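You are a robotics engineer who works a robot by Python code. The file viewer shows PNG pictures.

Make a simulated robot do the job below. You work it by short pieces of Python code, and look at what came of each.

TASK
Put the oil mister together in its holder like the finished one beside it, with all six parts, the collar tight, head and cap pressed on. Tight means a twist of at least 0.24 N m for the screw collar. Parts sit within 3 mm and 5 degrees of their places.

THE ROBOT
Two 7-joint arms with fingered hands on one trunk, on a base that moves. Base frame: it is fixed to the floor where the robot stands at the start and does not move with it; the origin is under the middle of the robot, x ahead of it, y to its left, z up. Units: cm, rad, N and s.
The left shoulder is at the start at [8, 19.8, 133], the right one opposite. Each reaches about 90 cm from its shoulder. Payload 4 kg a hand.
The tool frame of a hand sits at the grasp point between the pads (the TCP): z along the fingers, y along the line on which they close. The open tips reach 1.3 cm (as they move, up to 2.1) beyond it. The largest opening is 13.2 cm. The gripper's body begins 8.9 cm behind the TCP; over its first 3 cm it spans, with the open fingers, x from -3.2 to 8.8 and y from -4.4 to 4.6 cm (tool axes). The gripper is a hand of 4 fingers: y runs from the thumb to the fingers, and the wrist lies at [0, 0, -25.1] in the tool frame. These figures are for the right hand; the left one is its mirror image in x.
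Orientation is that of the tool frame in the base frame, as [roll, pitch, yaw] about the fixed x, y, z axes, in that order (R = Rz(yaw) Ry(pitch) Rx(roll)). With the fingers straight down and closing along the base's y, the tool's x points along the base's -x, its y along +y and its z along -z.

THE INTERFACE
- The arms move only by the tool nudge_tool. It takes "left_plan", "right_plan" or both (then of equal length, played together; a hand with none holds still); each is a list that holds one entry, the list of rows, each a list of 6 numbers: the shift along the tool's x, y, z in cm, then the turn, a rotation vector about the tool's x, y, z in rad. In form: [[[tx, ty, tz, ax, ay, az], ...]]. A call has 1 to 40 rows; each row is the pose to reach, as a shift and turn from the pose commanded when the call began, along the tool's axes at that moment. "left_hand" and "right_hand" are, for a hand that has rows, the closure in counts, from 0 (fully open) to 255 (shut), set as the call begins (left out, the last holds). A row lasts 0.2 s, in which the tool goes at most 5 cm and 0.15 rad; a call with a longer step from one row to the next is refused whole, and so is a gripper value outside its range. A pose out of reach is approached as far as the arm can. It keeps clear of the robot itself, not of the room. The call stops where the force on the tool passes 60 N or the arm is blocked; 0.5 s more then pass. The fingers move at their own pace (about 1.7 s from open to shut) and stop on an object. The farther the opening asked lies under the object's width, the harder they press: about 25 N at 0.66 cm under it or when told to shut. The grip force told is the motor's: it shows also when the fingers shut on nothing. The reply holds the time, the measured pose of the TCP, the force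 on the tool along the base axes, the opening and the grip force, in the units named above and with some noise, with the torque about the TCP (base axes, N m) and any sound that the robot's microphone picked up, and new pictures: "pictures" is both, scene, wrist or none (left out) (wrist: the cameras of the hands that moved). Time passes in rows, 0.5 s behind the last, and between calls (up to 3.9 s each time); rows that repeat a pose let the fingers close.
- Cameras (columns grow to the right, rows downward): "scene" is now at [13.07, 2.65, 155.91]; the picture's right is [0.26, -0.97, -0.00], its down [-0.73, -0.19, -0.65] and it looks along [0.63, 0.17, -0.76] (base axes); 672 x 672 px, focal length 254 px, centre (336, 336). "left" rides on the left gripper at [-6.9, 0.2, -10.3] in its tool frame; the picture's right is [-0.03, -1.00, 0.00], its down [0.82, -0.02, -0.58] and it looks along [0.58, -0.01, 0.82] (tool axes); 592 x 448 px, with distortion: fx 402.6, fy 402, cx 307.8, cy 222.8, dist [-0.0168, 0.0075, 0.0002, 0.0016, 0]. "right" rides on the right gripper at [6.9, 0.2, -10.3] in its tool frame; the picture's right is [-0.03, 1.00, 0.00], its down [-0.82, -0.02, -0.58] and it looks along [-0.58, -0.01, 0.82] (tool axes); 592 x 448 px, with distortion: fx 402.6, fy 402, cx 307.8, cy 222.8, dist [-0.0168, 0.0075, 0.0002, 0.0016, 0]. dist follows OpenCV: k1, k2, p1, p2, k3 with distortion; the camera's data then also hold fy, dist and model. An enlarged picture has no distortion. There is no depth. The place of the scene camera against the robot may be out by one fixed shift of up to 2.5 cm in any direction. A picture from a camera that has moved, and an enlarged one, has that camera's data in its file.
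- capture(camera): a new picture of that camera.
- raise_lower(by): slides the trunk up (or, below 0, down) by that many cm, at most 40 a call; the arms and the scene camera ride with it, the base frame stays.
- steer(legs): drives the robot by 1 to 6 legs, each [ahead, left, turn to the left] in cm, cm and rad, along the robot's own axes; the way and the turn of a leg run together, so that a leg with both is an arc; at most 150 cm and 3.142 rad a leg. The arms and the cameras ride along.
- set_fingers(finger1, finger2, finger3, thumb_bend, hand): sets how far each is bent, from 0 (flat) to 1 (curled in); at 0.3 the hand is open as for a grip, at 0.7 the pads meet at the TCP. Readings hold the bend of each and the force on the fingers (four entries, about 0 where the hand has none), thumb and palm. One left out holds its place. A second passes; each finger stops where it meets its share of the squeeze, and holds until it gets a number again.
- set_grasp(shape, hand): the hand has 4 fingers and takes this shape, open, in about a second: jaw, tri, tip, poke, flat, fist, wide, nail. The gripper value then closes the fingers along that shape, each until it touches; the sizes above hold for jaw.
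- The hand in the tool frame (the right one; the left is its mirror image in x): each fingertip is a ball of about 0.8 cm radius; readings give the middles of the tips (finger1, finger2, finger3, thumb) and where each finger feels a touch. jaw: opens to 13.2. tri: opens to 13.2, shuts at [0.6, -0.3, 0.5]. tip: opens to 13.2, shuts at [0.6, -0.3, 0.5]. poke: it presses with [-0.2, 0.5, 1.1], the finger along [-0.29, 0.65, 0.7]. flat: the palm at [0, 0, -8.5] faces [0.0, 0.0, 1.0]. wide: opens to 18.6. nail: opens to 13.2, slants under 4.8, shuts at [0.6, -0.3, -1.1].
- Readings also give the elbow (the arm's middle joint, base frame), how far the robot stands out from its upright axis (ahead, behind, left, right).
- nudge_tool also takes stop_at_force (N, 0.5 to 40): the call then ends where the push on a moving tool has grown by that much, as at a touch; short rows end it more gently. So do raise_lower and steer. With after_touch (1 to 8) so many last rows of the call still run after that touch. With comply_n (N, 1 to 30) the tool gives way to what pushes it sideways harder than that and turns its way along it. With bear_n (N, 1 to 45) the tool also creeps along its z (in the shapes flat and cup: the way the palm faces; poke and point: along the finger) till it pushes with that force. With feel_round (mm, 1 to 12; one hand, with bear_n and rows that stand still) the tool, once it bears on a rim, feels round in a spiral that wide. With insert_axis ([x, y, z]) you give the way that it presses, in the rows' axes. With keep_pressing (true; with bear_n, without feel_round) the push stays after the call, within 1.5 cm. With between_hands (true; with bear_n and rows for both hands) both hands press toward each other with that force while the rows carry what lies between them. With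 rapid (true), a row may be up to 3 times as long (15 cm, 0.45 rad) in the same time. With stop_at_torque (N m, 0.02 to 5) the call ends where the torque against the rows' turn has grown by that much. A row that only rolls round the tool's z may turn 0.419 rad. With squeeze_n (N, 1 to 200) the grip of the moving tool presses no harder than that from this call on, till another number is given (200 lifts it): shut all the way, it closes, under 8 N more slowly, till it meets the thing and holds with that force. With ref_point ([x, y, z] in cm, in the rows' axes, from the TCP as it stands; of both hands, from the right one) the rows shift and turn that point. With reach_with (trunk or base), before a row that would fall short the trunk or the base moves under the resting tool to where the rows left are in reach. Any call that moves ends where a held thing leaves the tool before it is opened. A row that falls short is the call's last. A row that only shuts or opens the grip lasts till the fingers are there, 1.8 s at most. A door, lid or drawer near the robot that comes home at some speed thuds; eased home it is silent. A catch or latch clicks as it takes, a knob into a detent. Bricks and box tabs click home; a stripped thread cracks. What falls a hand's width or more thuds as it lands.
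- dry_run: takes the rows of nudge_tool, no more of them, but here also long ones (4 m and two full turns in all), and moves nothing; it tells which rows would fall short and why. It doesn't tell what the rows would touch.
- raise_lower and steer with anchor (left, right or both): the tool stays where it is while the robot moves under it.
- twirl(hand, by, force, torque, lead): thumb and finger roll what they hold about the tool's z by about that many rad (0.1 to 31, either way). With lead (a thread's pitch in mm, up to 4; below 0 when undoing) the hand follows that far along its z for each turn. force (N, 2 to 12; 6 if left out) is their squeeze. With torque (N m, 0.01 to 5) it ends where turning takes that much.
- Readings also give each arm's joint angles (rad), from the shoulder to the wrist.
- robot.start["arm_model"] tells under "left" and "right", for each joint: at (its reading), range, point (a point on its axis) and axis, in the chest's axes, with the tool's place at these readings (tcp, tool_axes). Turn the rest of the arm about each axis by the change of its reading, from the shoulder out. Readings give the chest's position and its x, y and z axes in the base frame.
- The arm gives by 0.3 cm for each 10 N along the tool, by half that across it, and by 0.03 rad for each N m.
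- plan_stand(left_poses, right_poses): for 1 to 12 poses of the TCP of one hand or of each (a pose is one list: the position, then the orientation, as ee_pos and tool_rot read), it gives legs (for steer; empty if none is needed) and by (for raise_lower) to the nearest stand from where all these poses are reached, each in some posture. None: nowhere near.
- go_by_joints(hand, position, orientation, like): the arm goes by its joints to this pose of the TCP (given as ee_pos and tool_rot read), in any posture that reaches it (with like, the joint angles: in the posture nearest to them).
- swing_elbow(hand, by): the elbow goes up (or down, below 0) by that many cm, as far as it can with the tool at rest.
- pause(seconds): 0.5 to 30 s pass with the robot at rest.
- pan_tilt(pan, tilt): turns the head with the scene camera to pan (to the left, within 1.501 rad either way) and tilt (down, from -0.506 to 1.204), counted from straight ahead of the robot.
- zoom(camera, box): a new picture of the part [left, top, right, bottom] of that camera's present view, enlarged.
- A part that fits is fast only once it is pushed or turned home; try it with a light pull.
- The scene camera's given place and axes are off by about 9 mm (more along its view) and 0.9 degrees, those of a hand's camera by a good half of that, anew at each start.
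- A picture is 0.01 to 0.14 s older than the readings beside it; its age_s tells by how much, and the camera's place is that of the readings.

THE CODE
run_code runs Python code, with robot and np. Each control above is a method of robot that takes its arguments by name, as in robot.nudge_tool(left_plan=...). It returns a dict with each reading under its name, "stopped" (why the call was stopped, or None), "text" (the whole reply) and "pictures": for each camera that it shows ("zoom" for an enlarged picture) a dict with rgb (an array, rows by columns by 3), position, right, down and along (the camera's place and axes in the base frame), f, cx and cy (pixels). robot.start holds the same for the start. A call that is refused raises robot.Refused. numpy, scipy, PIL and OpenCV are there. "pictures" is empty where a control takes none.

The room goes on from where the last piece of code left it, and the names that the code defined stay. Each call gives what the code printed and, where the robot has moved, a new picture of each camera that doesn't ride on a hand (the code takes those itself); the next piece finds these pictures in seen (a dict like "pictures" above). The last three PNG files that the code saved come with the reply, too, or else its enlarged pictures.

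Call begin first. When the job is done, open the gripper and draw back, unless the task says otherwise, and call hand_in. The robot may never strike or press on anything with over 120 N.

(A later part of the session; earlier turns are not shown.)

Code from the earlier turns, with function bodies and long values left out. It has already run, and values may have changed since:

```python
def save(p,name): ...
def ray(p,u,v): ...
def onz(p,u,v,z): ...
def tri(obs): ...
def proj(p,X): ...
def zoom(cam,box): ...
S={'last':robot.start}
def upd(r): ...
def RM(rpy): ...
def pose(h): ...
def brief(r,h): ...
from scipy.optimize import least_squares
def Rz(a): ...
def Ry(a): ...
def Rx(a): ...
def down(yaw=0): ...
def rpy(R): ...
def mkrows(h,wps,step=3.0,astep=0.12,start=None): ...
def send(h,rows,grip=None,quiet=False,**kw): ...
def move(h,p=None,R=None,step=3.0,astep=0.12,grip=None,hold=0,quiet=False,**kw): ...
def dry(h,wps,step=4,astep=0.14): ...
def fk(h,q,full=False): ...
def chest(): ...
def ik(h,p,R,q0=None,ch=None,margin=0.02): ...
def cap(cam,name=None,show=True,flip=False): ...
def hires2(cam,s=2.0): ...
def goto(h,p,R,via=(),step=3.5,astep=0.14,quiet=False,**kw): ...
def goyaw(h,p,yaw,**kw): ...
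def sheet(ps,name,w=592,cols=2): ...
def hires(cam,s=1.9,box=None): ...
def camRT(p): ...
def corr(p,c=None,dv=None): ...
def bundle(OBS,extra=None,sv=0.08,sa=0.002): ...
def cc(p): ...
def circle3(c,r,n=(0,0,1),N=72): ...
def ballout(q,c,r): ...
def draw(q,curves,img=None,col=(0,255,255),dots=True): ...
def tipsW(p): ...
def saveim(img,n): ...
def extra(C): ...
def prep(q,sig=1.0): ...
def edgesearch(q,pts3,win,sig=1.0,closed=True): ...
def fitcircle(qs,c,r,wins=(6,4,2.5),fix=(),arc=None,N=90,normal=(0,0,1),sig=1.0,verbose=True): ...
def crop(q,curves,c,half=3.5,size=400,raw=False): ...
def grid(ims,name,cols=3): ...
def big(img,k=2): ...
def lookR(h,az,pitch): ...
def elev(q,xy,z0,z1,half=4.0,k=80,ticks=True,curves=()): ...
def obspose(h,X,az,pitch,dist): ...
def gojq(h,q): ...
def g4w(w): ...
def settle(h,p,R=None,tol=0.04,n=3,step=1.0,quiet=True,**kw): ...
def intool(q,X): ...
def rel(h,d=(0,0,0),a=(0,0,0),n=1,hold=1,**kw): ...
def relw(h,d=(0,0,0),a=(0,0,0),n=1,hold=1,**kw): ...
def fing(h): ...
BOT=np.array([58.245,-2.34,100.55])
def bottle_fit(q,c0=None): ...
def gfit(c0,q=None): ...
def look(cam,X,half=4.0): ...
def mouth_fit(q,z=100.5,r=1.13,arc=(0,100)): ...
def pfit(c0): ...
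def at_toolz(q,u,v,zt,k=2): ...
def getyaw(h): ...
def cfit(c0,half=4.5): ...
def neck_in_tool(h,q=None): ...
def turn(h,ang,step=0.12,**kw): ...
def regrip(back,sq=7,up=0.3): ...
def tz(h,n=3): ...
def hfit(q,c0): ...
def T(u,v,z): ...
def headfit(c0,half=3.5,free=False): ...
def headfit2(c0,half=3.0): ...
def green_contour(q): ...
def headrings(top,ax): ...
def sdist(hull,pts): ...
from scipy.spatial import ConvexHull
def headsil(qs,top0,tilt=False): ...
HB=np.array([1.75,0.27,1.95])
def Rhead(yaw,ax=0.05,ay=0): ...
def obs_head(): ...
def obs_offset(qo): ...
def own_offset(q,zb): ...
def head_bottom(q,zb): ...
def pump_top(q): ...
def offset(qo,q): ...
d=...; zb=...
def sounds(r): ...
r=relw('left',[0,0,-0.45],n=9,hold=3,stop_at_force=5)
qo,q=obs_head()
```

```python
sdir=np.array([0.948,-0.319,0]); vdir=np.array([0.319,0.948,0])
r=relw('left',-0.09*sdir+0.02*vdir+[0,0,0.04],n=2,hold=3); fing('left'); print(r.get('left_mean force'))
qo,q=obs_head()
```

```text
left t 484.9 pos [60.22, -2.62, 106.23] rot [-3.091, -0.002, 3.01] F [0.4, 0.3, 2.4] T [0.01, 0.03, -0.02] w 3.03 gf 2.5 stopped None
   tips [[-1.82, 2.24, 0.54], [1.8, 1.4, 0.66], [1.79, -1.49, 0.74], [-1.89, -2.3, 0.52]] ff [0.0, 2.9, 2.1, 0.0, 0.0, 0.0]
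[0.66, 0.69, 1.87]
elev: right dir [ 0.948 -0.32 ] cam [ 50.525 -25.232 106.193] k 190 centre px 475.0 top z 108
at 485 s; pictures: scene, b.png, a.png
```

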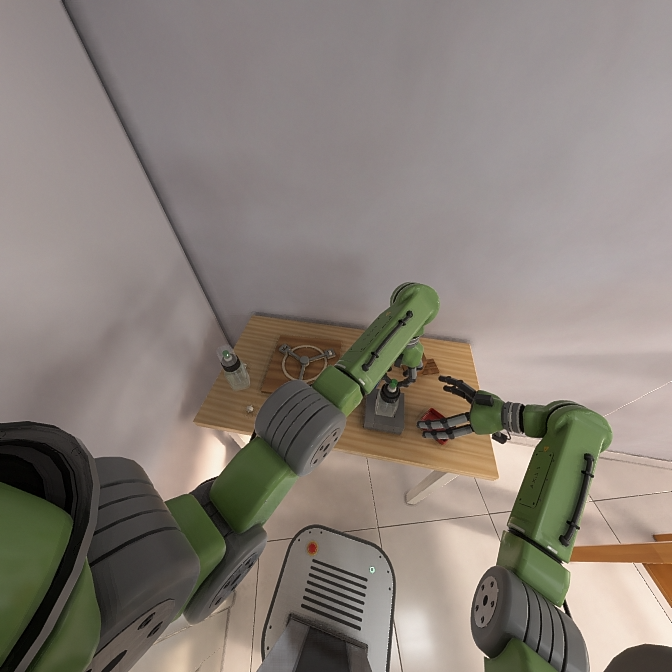

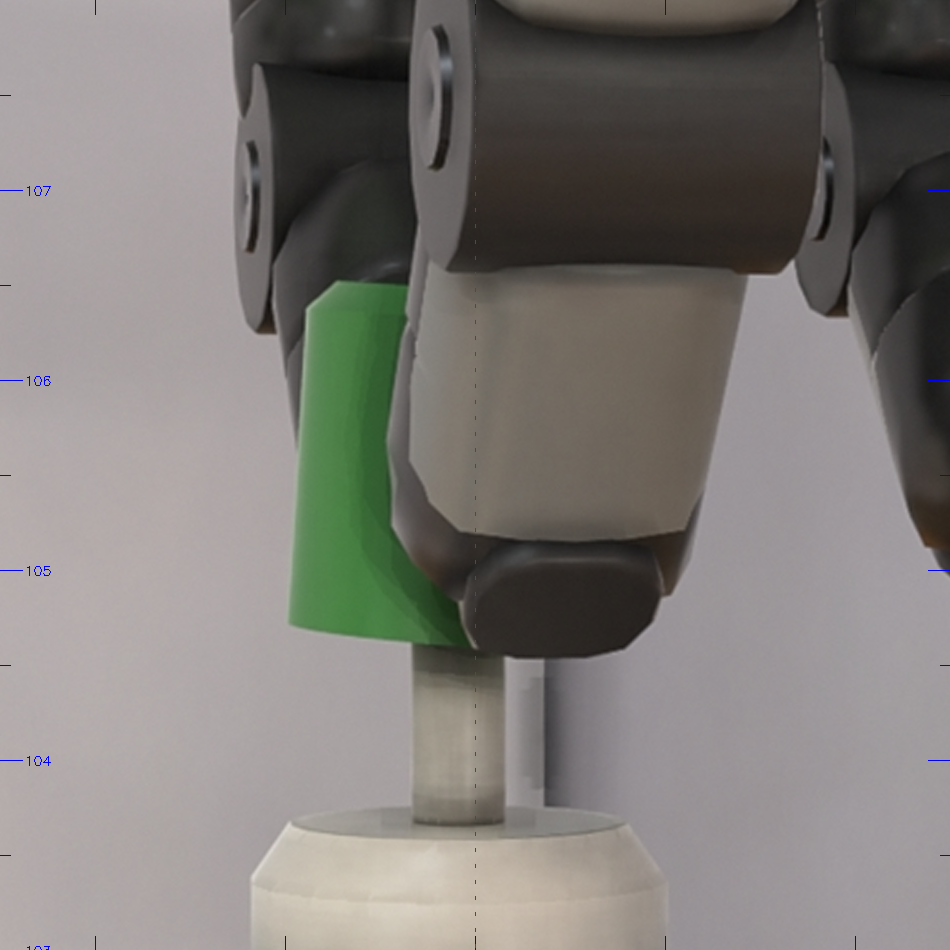

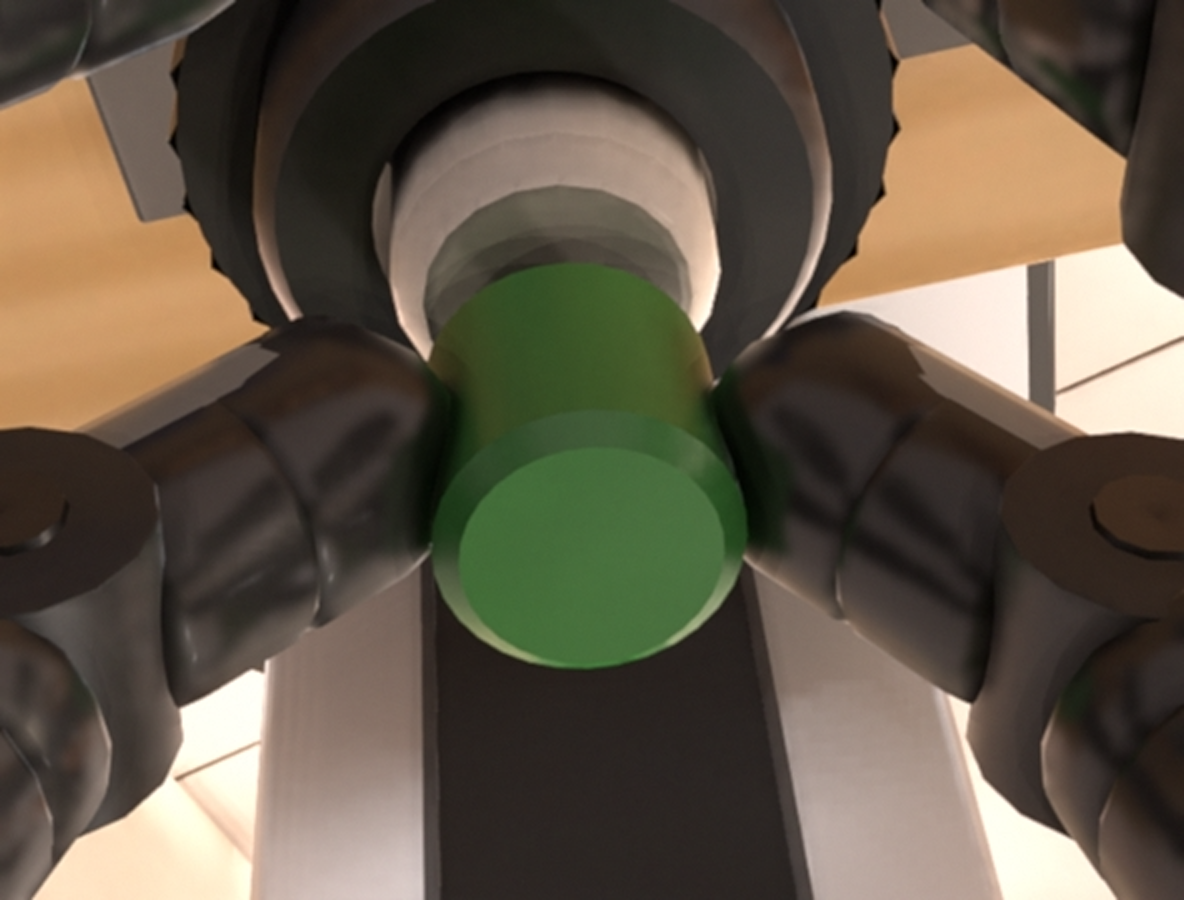

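```python
import inspect
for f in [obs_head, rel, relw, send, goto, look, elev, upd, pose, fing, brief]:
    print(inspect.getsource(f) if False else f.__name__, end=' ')
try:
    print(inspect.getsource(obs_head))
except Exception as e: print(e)
r=robot.pause(seconds=0.5); upd(r)
print(r['text'])
obs_head()
```

```text
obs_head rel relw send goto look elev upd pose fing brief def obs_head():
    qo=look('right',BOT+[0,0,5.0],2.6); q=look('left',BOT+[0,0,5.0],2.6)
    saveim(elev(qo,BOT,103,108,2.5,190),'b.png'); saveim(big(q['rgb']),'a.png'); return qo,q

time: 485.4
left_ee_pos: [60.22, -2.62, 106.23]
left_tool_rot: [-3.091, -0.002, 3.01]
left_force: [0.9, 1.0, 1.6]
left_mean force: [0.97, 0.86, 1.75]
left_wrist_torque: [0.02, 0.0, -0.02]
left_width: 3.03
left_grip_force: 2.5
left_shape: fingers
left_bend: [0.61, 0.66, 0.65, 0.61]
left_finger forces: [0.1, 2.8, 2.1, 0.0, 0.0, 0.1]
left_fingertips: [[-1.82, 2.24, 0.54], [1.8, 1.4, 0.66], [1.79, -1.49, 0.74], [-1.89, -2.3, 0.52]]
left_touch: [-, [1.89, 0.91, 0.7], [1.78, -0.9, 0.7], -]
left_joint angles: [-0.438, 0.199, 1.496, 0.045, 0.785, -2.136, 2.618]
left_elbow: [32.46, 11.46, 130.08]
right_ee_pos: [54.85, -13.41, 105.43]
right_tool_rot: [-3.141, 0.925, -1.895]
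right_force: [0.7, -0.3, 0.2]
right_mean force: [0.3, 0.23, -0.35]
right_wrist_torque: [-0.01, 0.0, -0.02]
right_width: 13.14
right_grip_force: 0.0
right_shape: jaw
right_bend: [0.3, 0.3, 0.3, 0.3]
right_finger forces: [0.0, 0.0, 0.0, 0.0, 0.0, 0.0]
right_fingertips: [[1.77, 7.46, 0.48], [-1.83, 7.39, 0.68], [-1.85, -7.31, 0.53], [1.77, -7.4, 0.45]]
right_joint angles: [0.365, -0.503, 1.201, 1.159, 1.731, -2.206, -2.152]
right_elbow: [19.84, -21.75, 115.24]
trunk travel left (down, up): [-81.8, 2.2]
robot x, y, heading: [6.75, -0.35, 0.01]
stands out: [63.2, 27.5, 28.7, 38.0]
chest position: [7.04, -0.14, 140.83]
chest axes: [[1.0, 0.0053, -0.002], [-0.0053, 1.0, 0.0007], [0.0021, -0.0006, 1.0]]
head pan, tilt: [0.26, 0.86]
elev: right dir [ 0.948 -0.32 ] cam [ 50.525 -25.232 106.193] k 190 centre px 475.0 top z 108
at 485 s; pictures: scene, b.png, a.png
```

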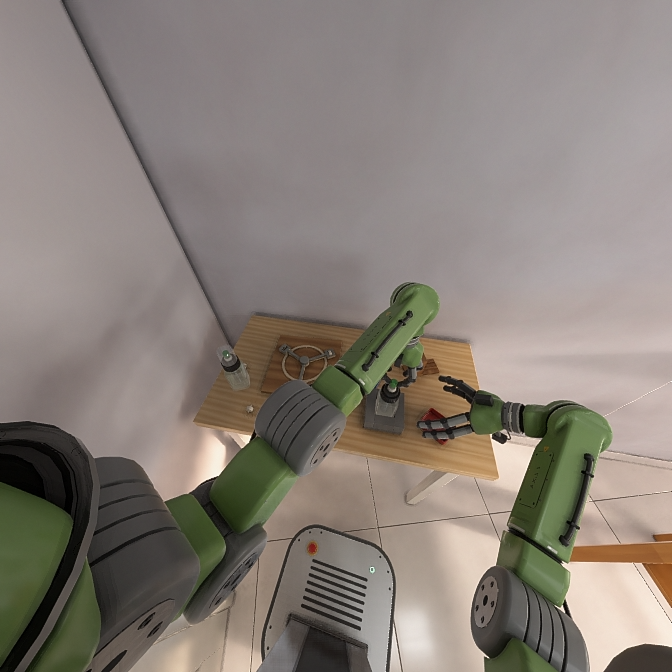

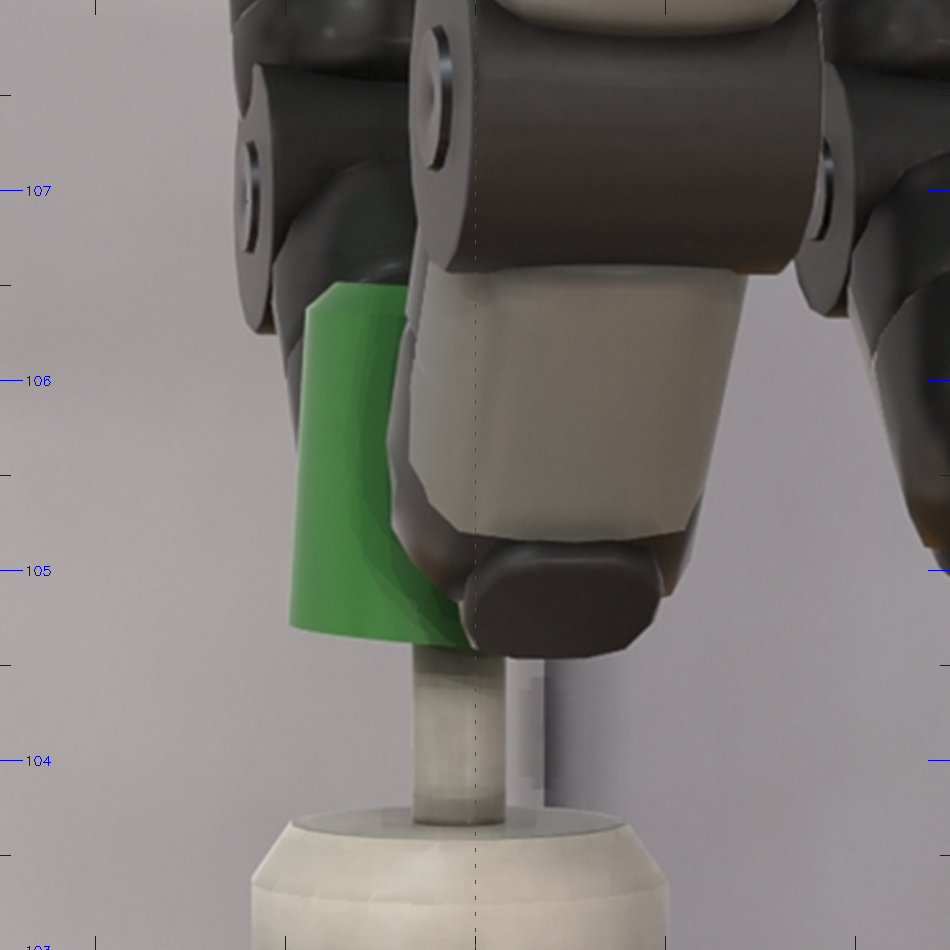

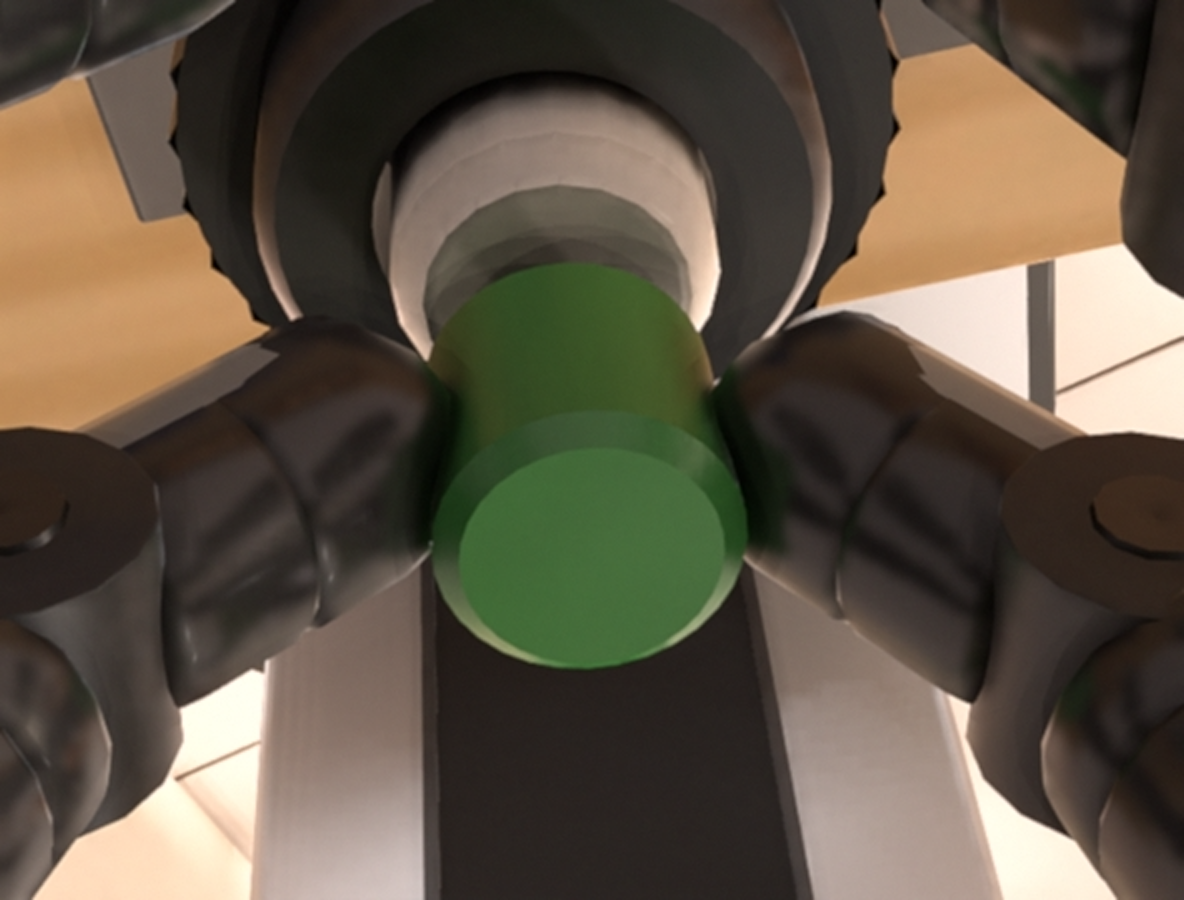

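```python
sd=np.array([0.948,-0.319,0.0])
r=relw('left',-0.08*sd,n=2,hold=2)
fing('left')
qo,q=obs_head()
```

```text
left t 486.3 pos [60.13, -2.46, 106.22] rot [-3.091, -0.002, 3.01] F [1.5, -0.5, 1.8] T [0.02, 0.06, -0.02] w 3.03 gf 2.4 stopped None
   tips [[-1.82, 2.24, 0.54], [1.8, 1.4, 0.66], [1.79, -1.49, 0.74], [-1.89, -2.3, 0.52]] ff [0.1, 2.4, 2.6, 0.0, 0.1, 0.0]
elev: right dir [ 0.948 -0.319] cam [ 50.525 -25.252 106.193] k 190 centre px 475.0 top z 108
at 486 s; pictures: scene, b.png, a.png
```

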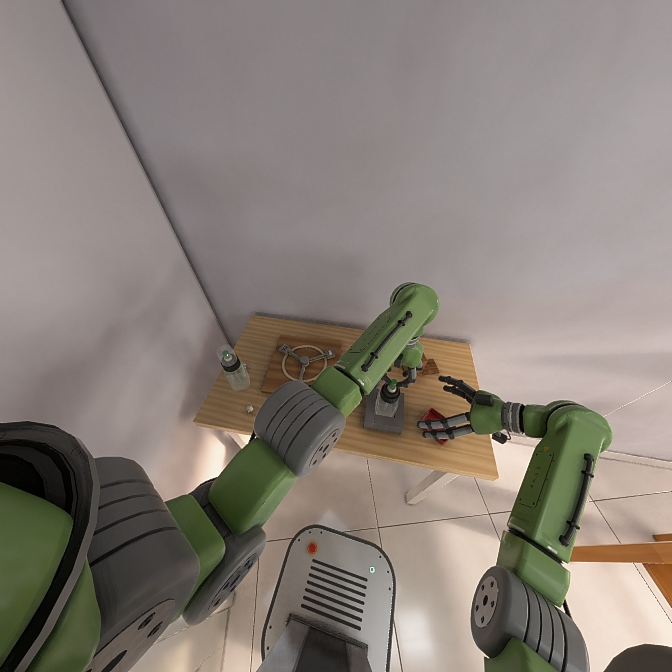

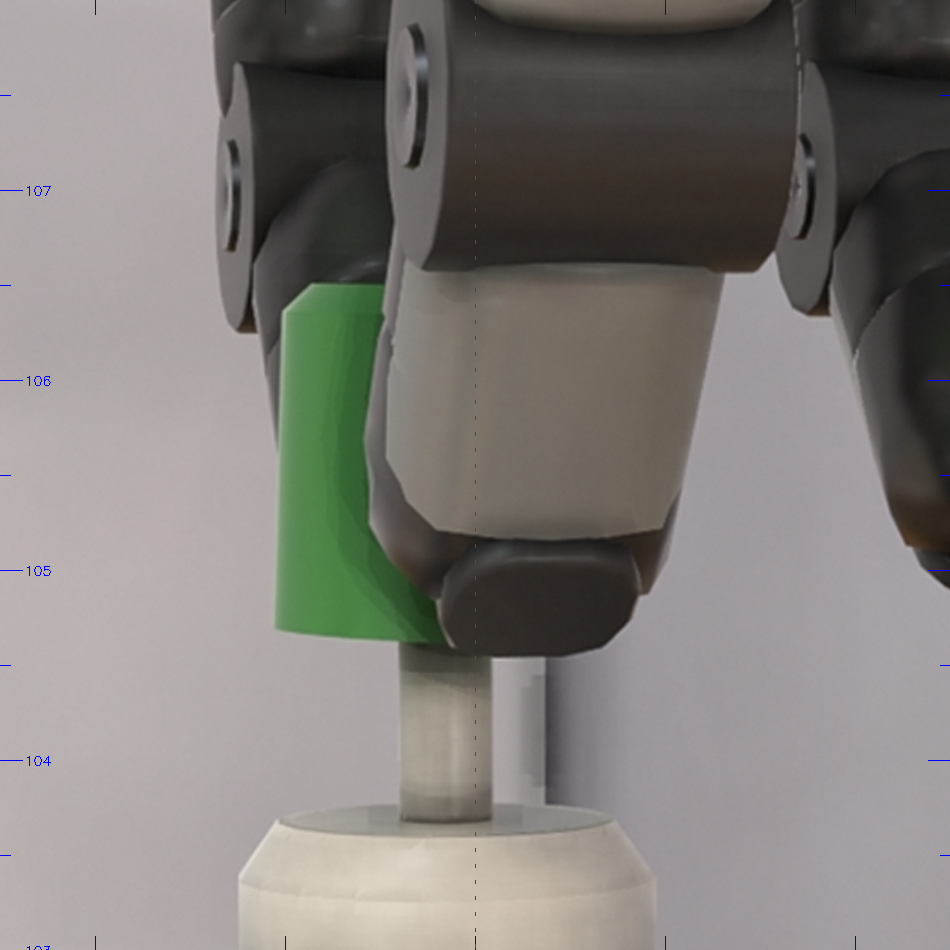

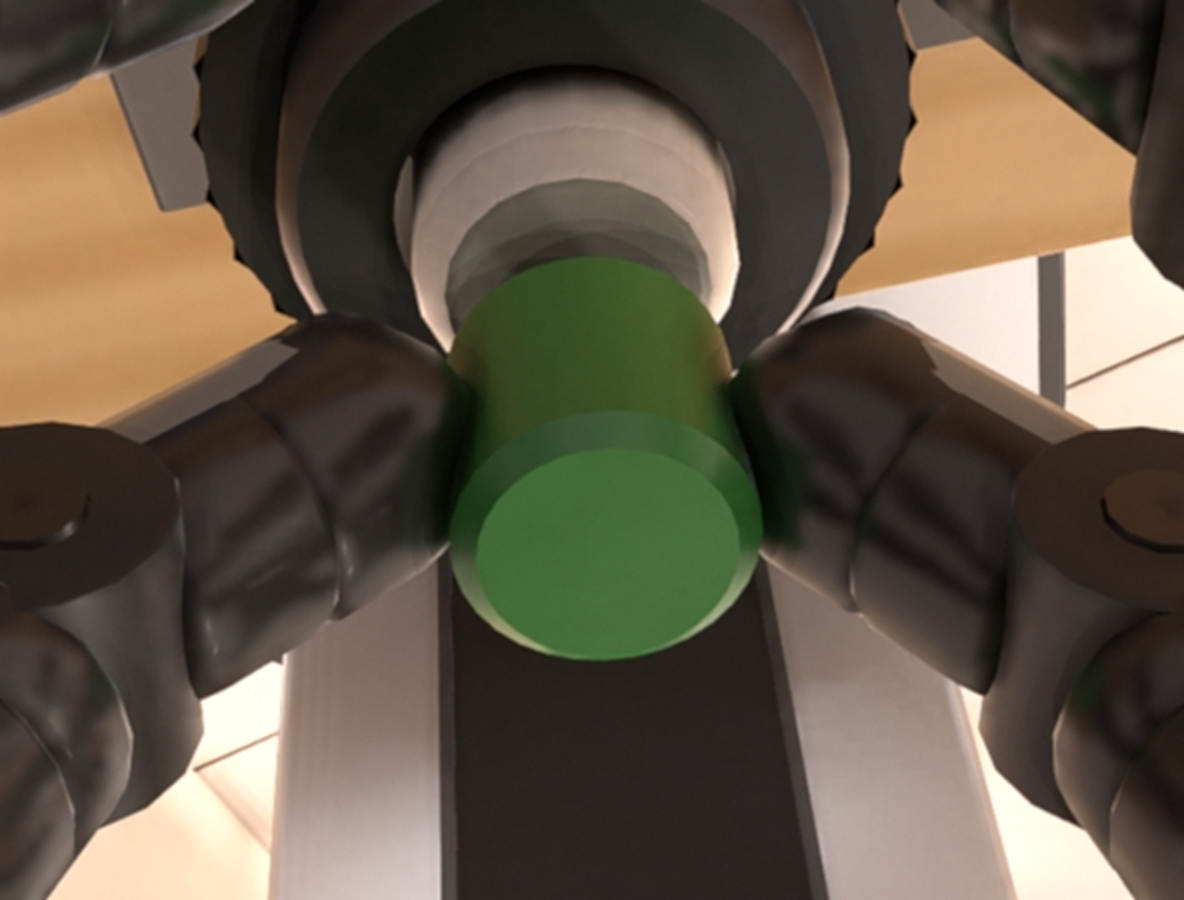

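```python
r=upd(robot.set_fingers(finger2=0.645,finger3=0.64,hand='left')); fing('left')
r=upd(robot.set_fingers(finger2=0.63,finger3=0.63,hand='left')); fing('left'); sounds(r)
qo,q=obs_head()
```

```text
tips [[-1.82, 2.24, 0.54], [1.8, 1.63, 0.7], [1.7, -1.41, 0.73], [-1.89, -2.3, 0.52]] ff [0.1, 0.5, 0.7, 0.0, 0.1, 0.0]
   tips [[-1.82, 2.24, 0.54], [1.79, 1.83, 0.51], [1.78, -2.04, 0.55], [-1.89, -2.3, 0.52]] ff [0.0, 0.1, 0.0, 0.0, 0.0, 0.0]
elev: right dir [ 0.948 -0.319] cam [ 50.525 -25.242 106.193] k 190 centre px 475.0 top z 108
at 489 s; pictures: scene, b.png, a.png
```

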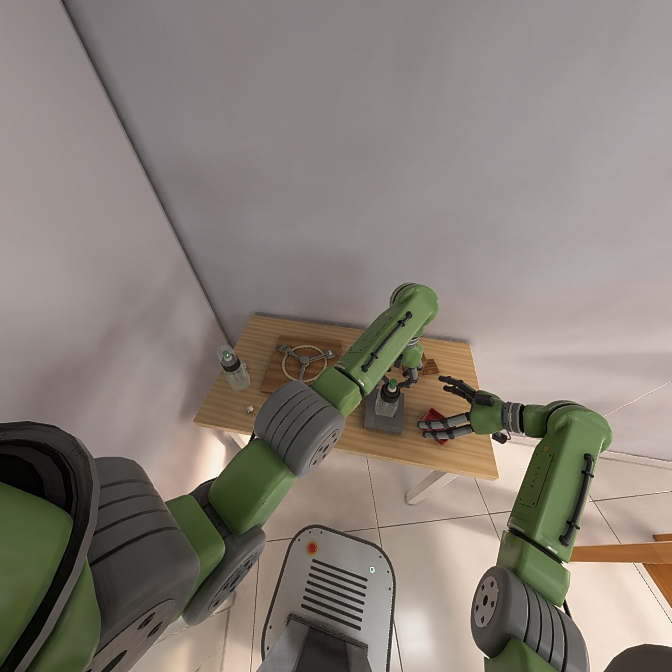

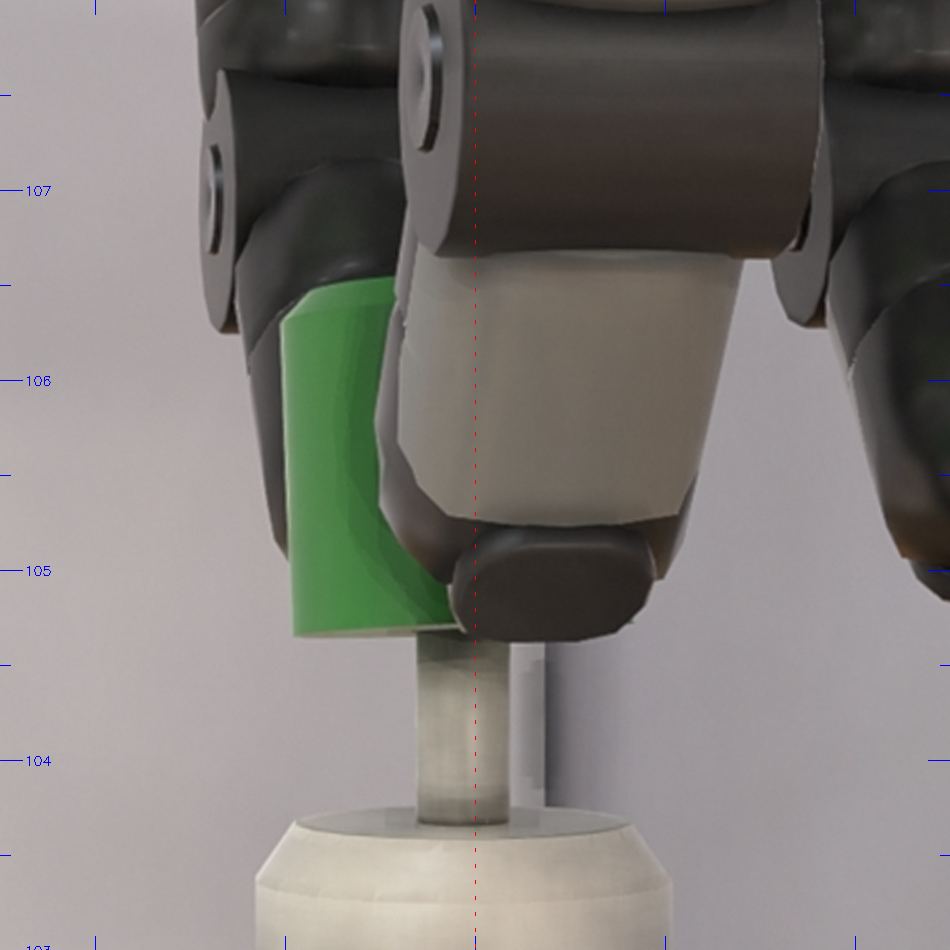

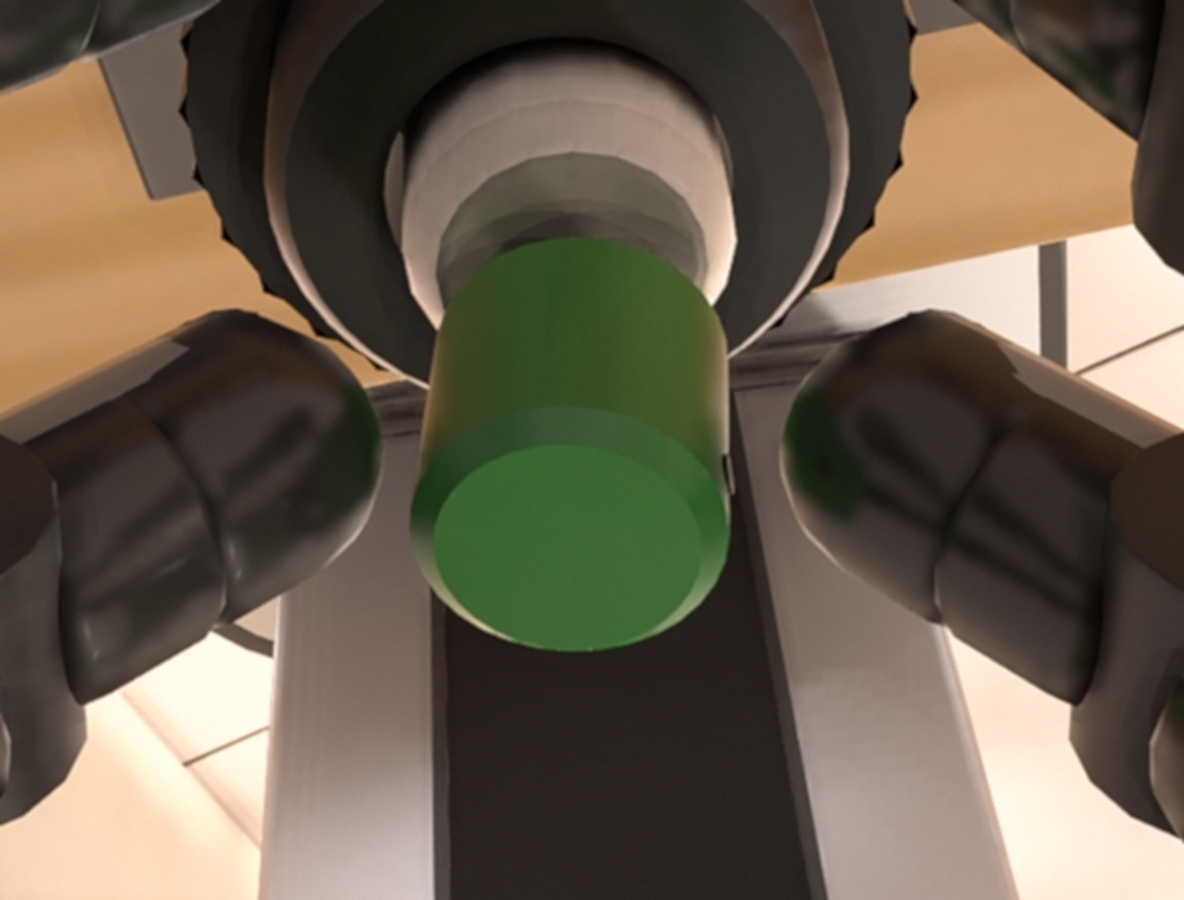

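```python
r=upd(robot.set_fingers(finger1=0.5,finger2=0.5,finger3=0.5,thumb_bend=0.5,hand='left')); fing('left')
r=upd(robot.set_grasp(shape='jaw',hand='left')); fing('left'); sounds(r)
print(getyaw('left'), S['last']['left_width'])
qo,q=obs_head()
```

```text
tips [[-1.82, 3.98, 0.56], [1.85, 3.7, 0.62], [1.82, -3.66, 0.55], [-1.96, -4.09, 0.5]] ff [0.0, 0.0, 0.0, 0.1, 0.0, 0.0]
   tips [[-1.82, 6.91, 0.54], [1.86, 6.92, 0.51], [1.76, -7.09, 0.57], [-1.89, -7.09, 0.5]] ff [0.1, 0.0, 0.1, 0.1, 0.0, 0.1]
6.151592653589793 11.54
elev: right dir [ 0.948 -0.319] cam [ 50.525 -25.242 106.193] k 190 centre px 475.0 top z 108
at 491 s; pictures: scene, b.png, a.png
```

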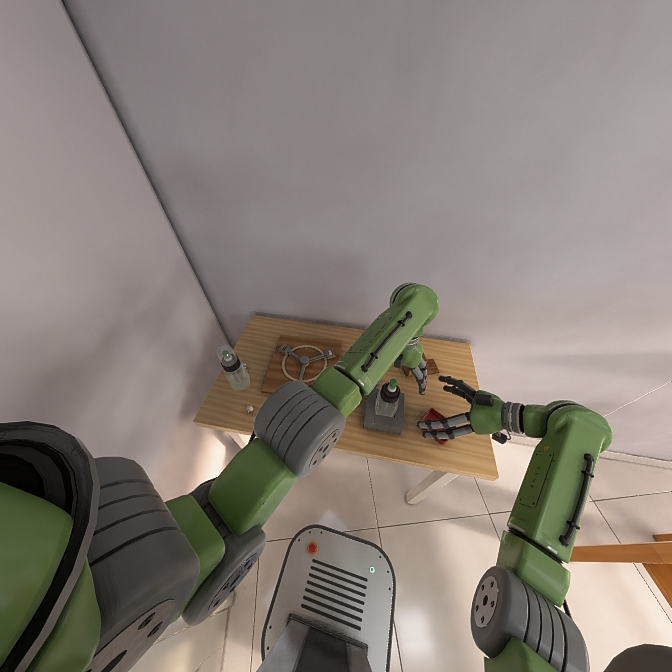

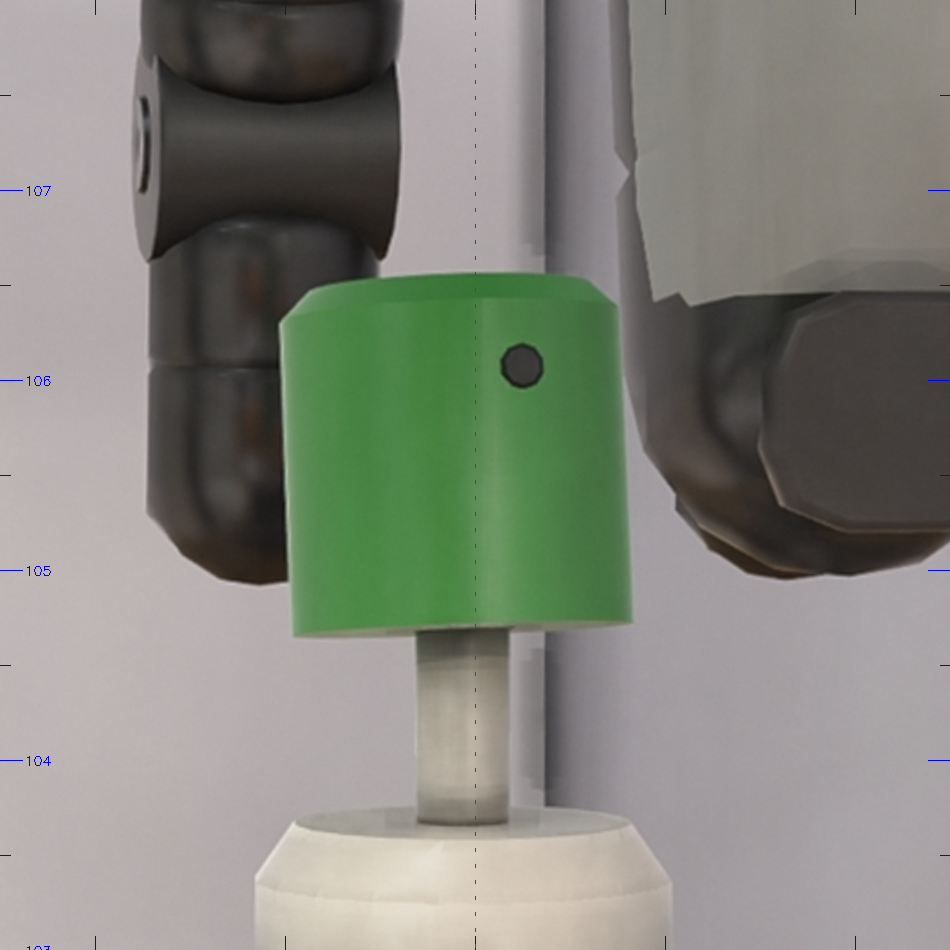

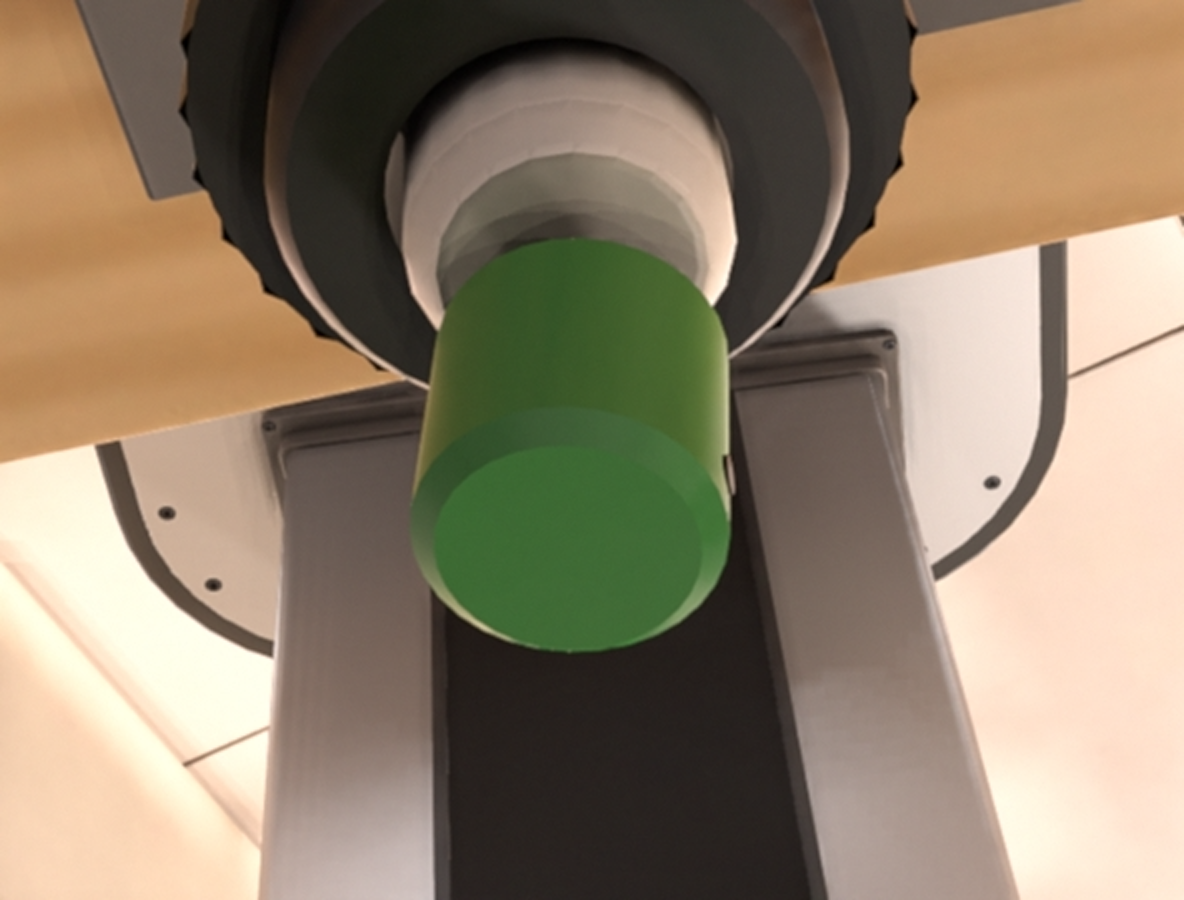

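```python
r=goyaw('left',np.array([BOT[0],BOT[1],106.3]),4.39,astep=0.1)
sounds(r)
q=upd(robot.capture(camera='right')) if False else robot.capture(camera='right')
saveim(big(q['pictures']['right']['rgb']),'a.png')
qo=look('right',BOT+[0,0,9.0],7.0)
saveim(elev(qo,BOT,103,117,7,68),'b.png')
```

```text
left t 495.0 pos [58.07, -2.44, 106.32] rot [-3.141, -0.001, 1.243] F [-0.1, 0.9, -0.4] T [0.0, 0.02, 0.0] w 13.11 gf 0.1 stopped None
elev: right dir [ 0.948 -0.319] cam [ 50.535 -25.252 106.193] k 68 centre px 476 top z 117
at 495 s; pictures: scene, a.png, b.png
```

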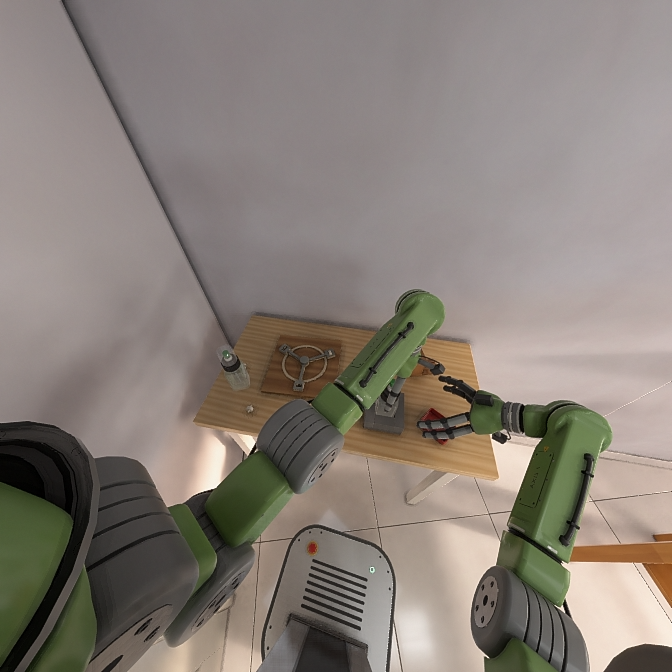

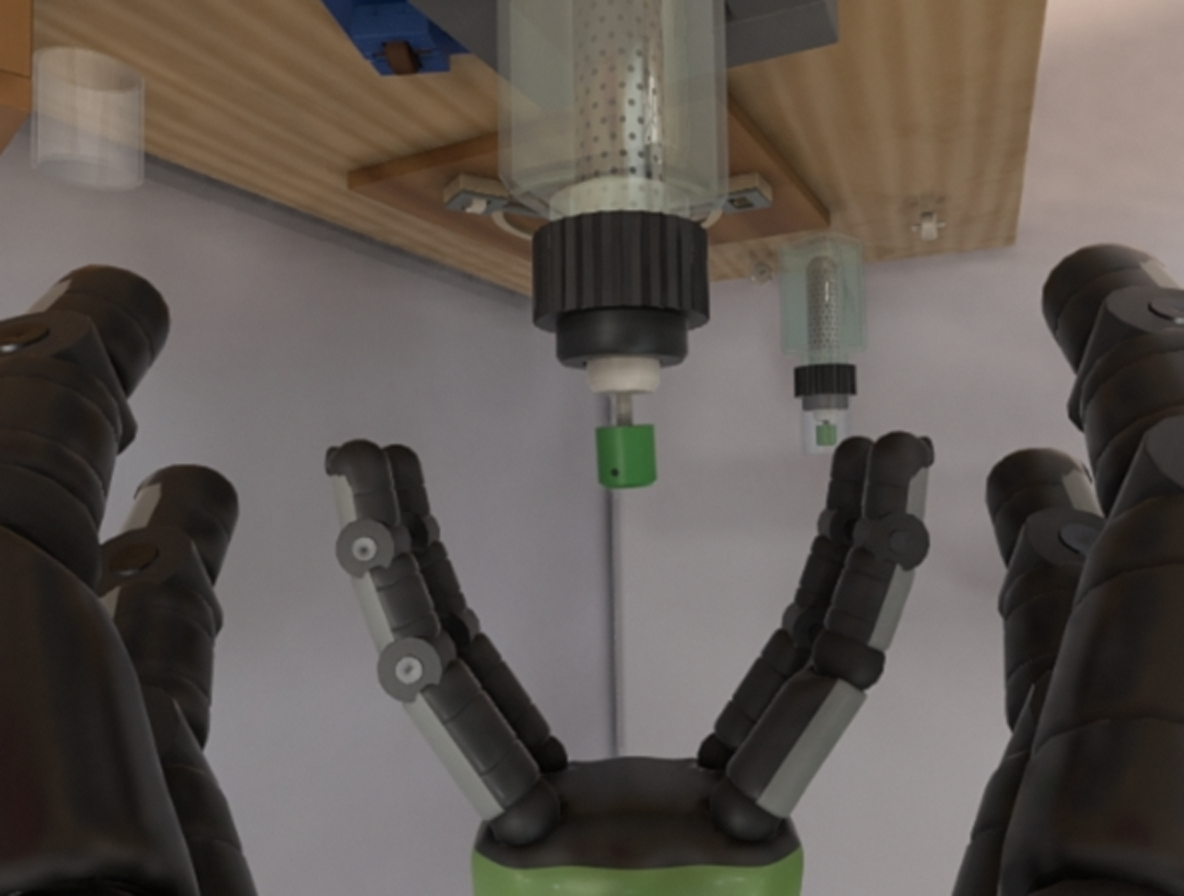

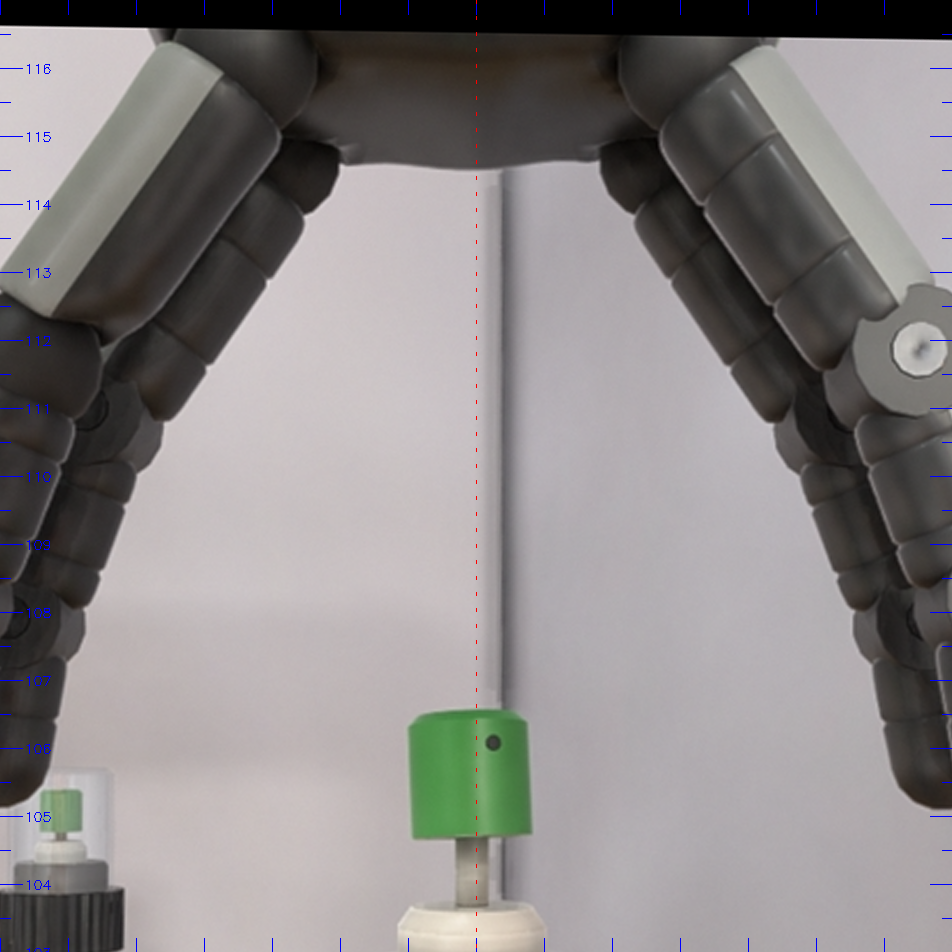

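```python
r=goto('left',np.array([BOT[0],BOT[1],99.3]),down(4.39),step=1.0,stop_at_force=4)
sounds(r)
qo=look('right',BOT+[0,0,5.0],4.0)
saveim(elev(qo,BOT,102,110,4,119),'b.png')
```

```text
left t 498.3 pos [58.29, -2.4, 99.27] rot [3.141, 0.004, 1.255] F [0.1, 0.7, 0.7] T [0.01, 0.01, 0.01] w 13.11 gf 0.1 stopped None
elev: right dir [ 0.948 -0.319] cam [ 50.535 -25.242 106.193] k 119 centre px 476 top z 110
at 498 s; pictures: scene, b.png
```

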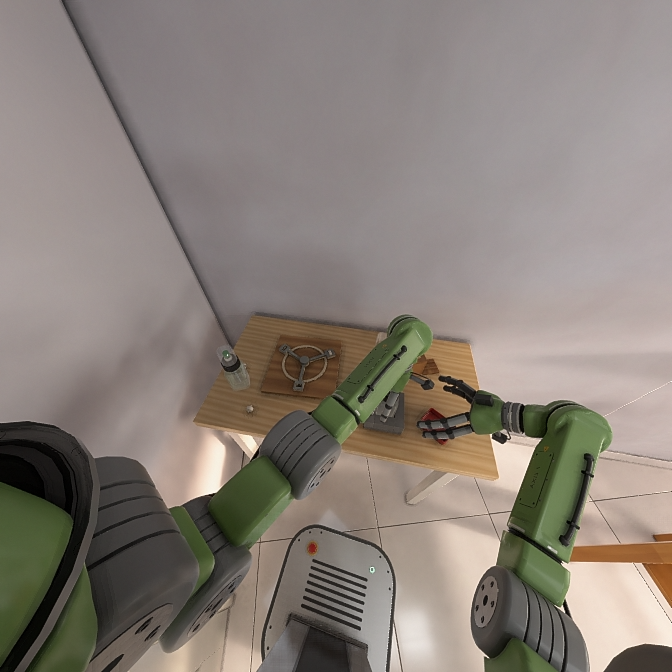

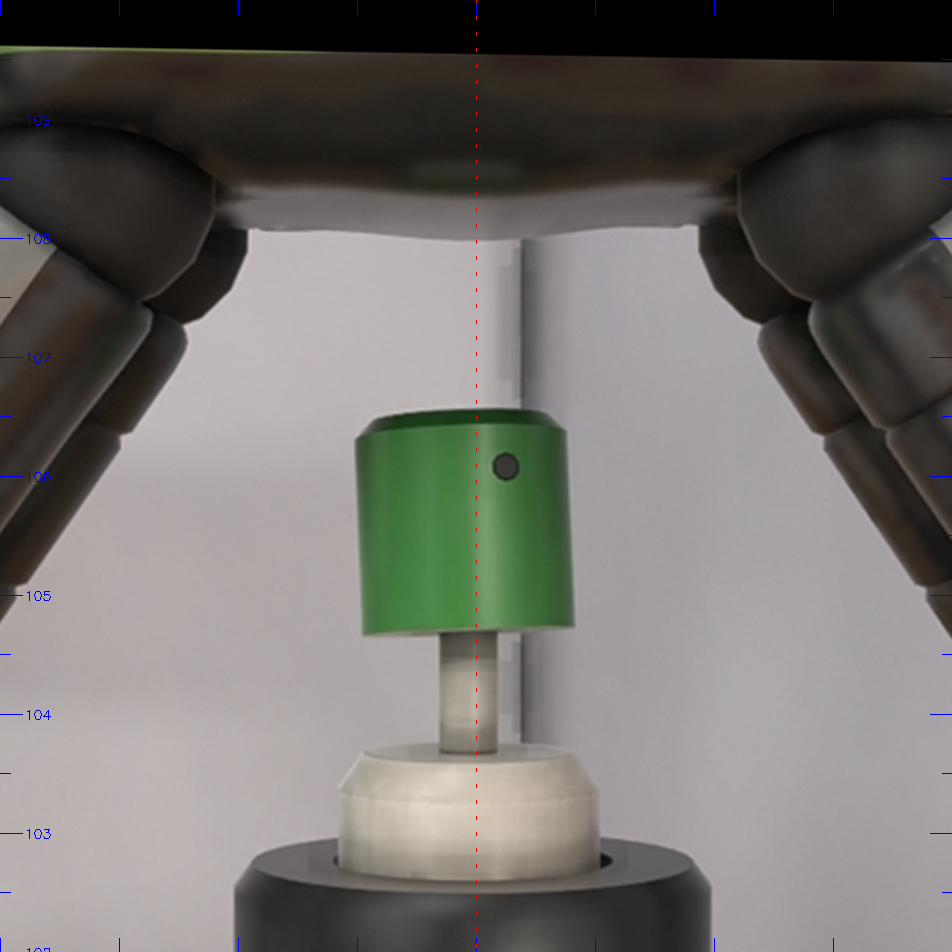

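```python
def sidehead(name='b.png'):
    qo=look('right',BOT+[0,0,4.8],2.7)
    saveim(elev(qo,BOT,102.8,107.8,2.5,190),name); return qo
r=rel('left',(0,0,1.0),n=3,hold=0,stop_at_force=2.5)
r=rel('left',(0,0,0.9),n=18,hold=1,stop_at_force=2.0)
sounds(r); fing('left')
r=upd(robot.pause(seconds=0.6)); print(r['left_mean force'],r['left_ee_pos'])
qo=sidehead()
```

```text
left t 499.4 pos [58.31, -2.36, 98.27] rot [3.14, 0.006, 1.254] F [-0.7, 0.0, 0.1] T [-0.01, 0.01, 0.03] w 13.11 gf 0.1 stopped None
left t 503.8 pos [58.31, -2.33, 97.5] rot [3.14, 0.006, 1.254] F [0.7, -0.5, 0.4] T [0.05, -0.01, -0.01] w 13.11 gf 0.0 stopped stopped in row 19 (left hand): the force on the tool changed by as much as was asked; the commanded pose now lies on the row's line, as far along as the tool got
   tips [[-1.77, 7.38, 0.48], [1.87, 7.35, 0.52], [1.78, -7.4, 0.52], [-1.94, -7.4, 0.51]] ff [0.1, 0.0, 0.1, 0.1, 0.1, 0.8]
[0.16, -0.25, 0.72] [58.31, -2.33, 97.51]
elev: right dir [ 0.948 -0.319] cam [ 50.525 -25.242 106.193] k 190 centre px 475.0 top z 107.8
at 504 s; pictures: scene, b.png
```

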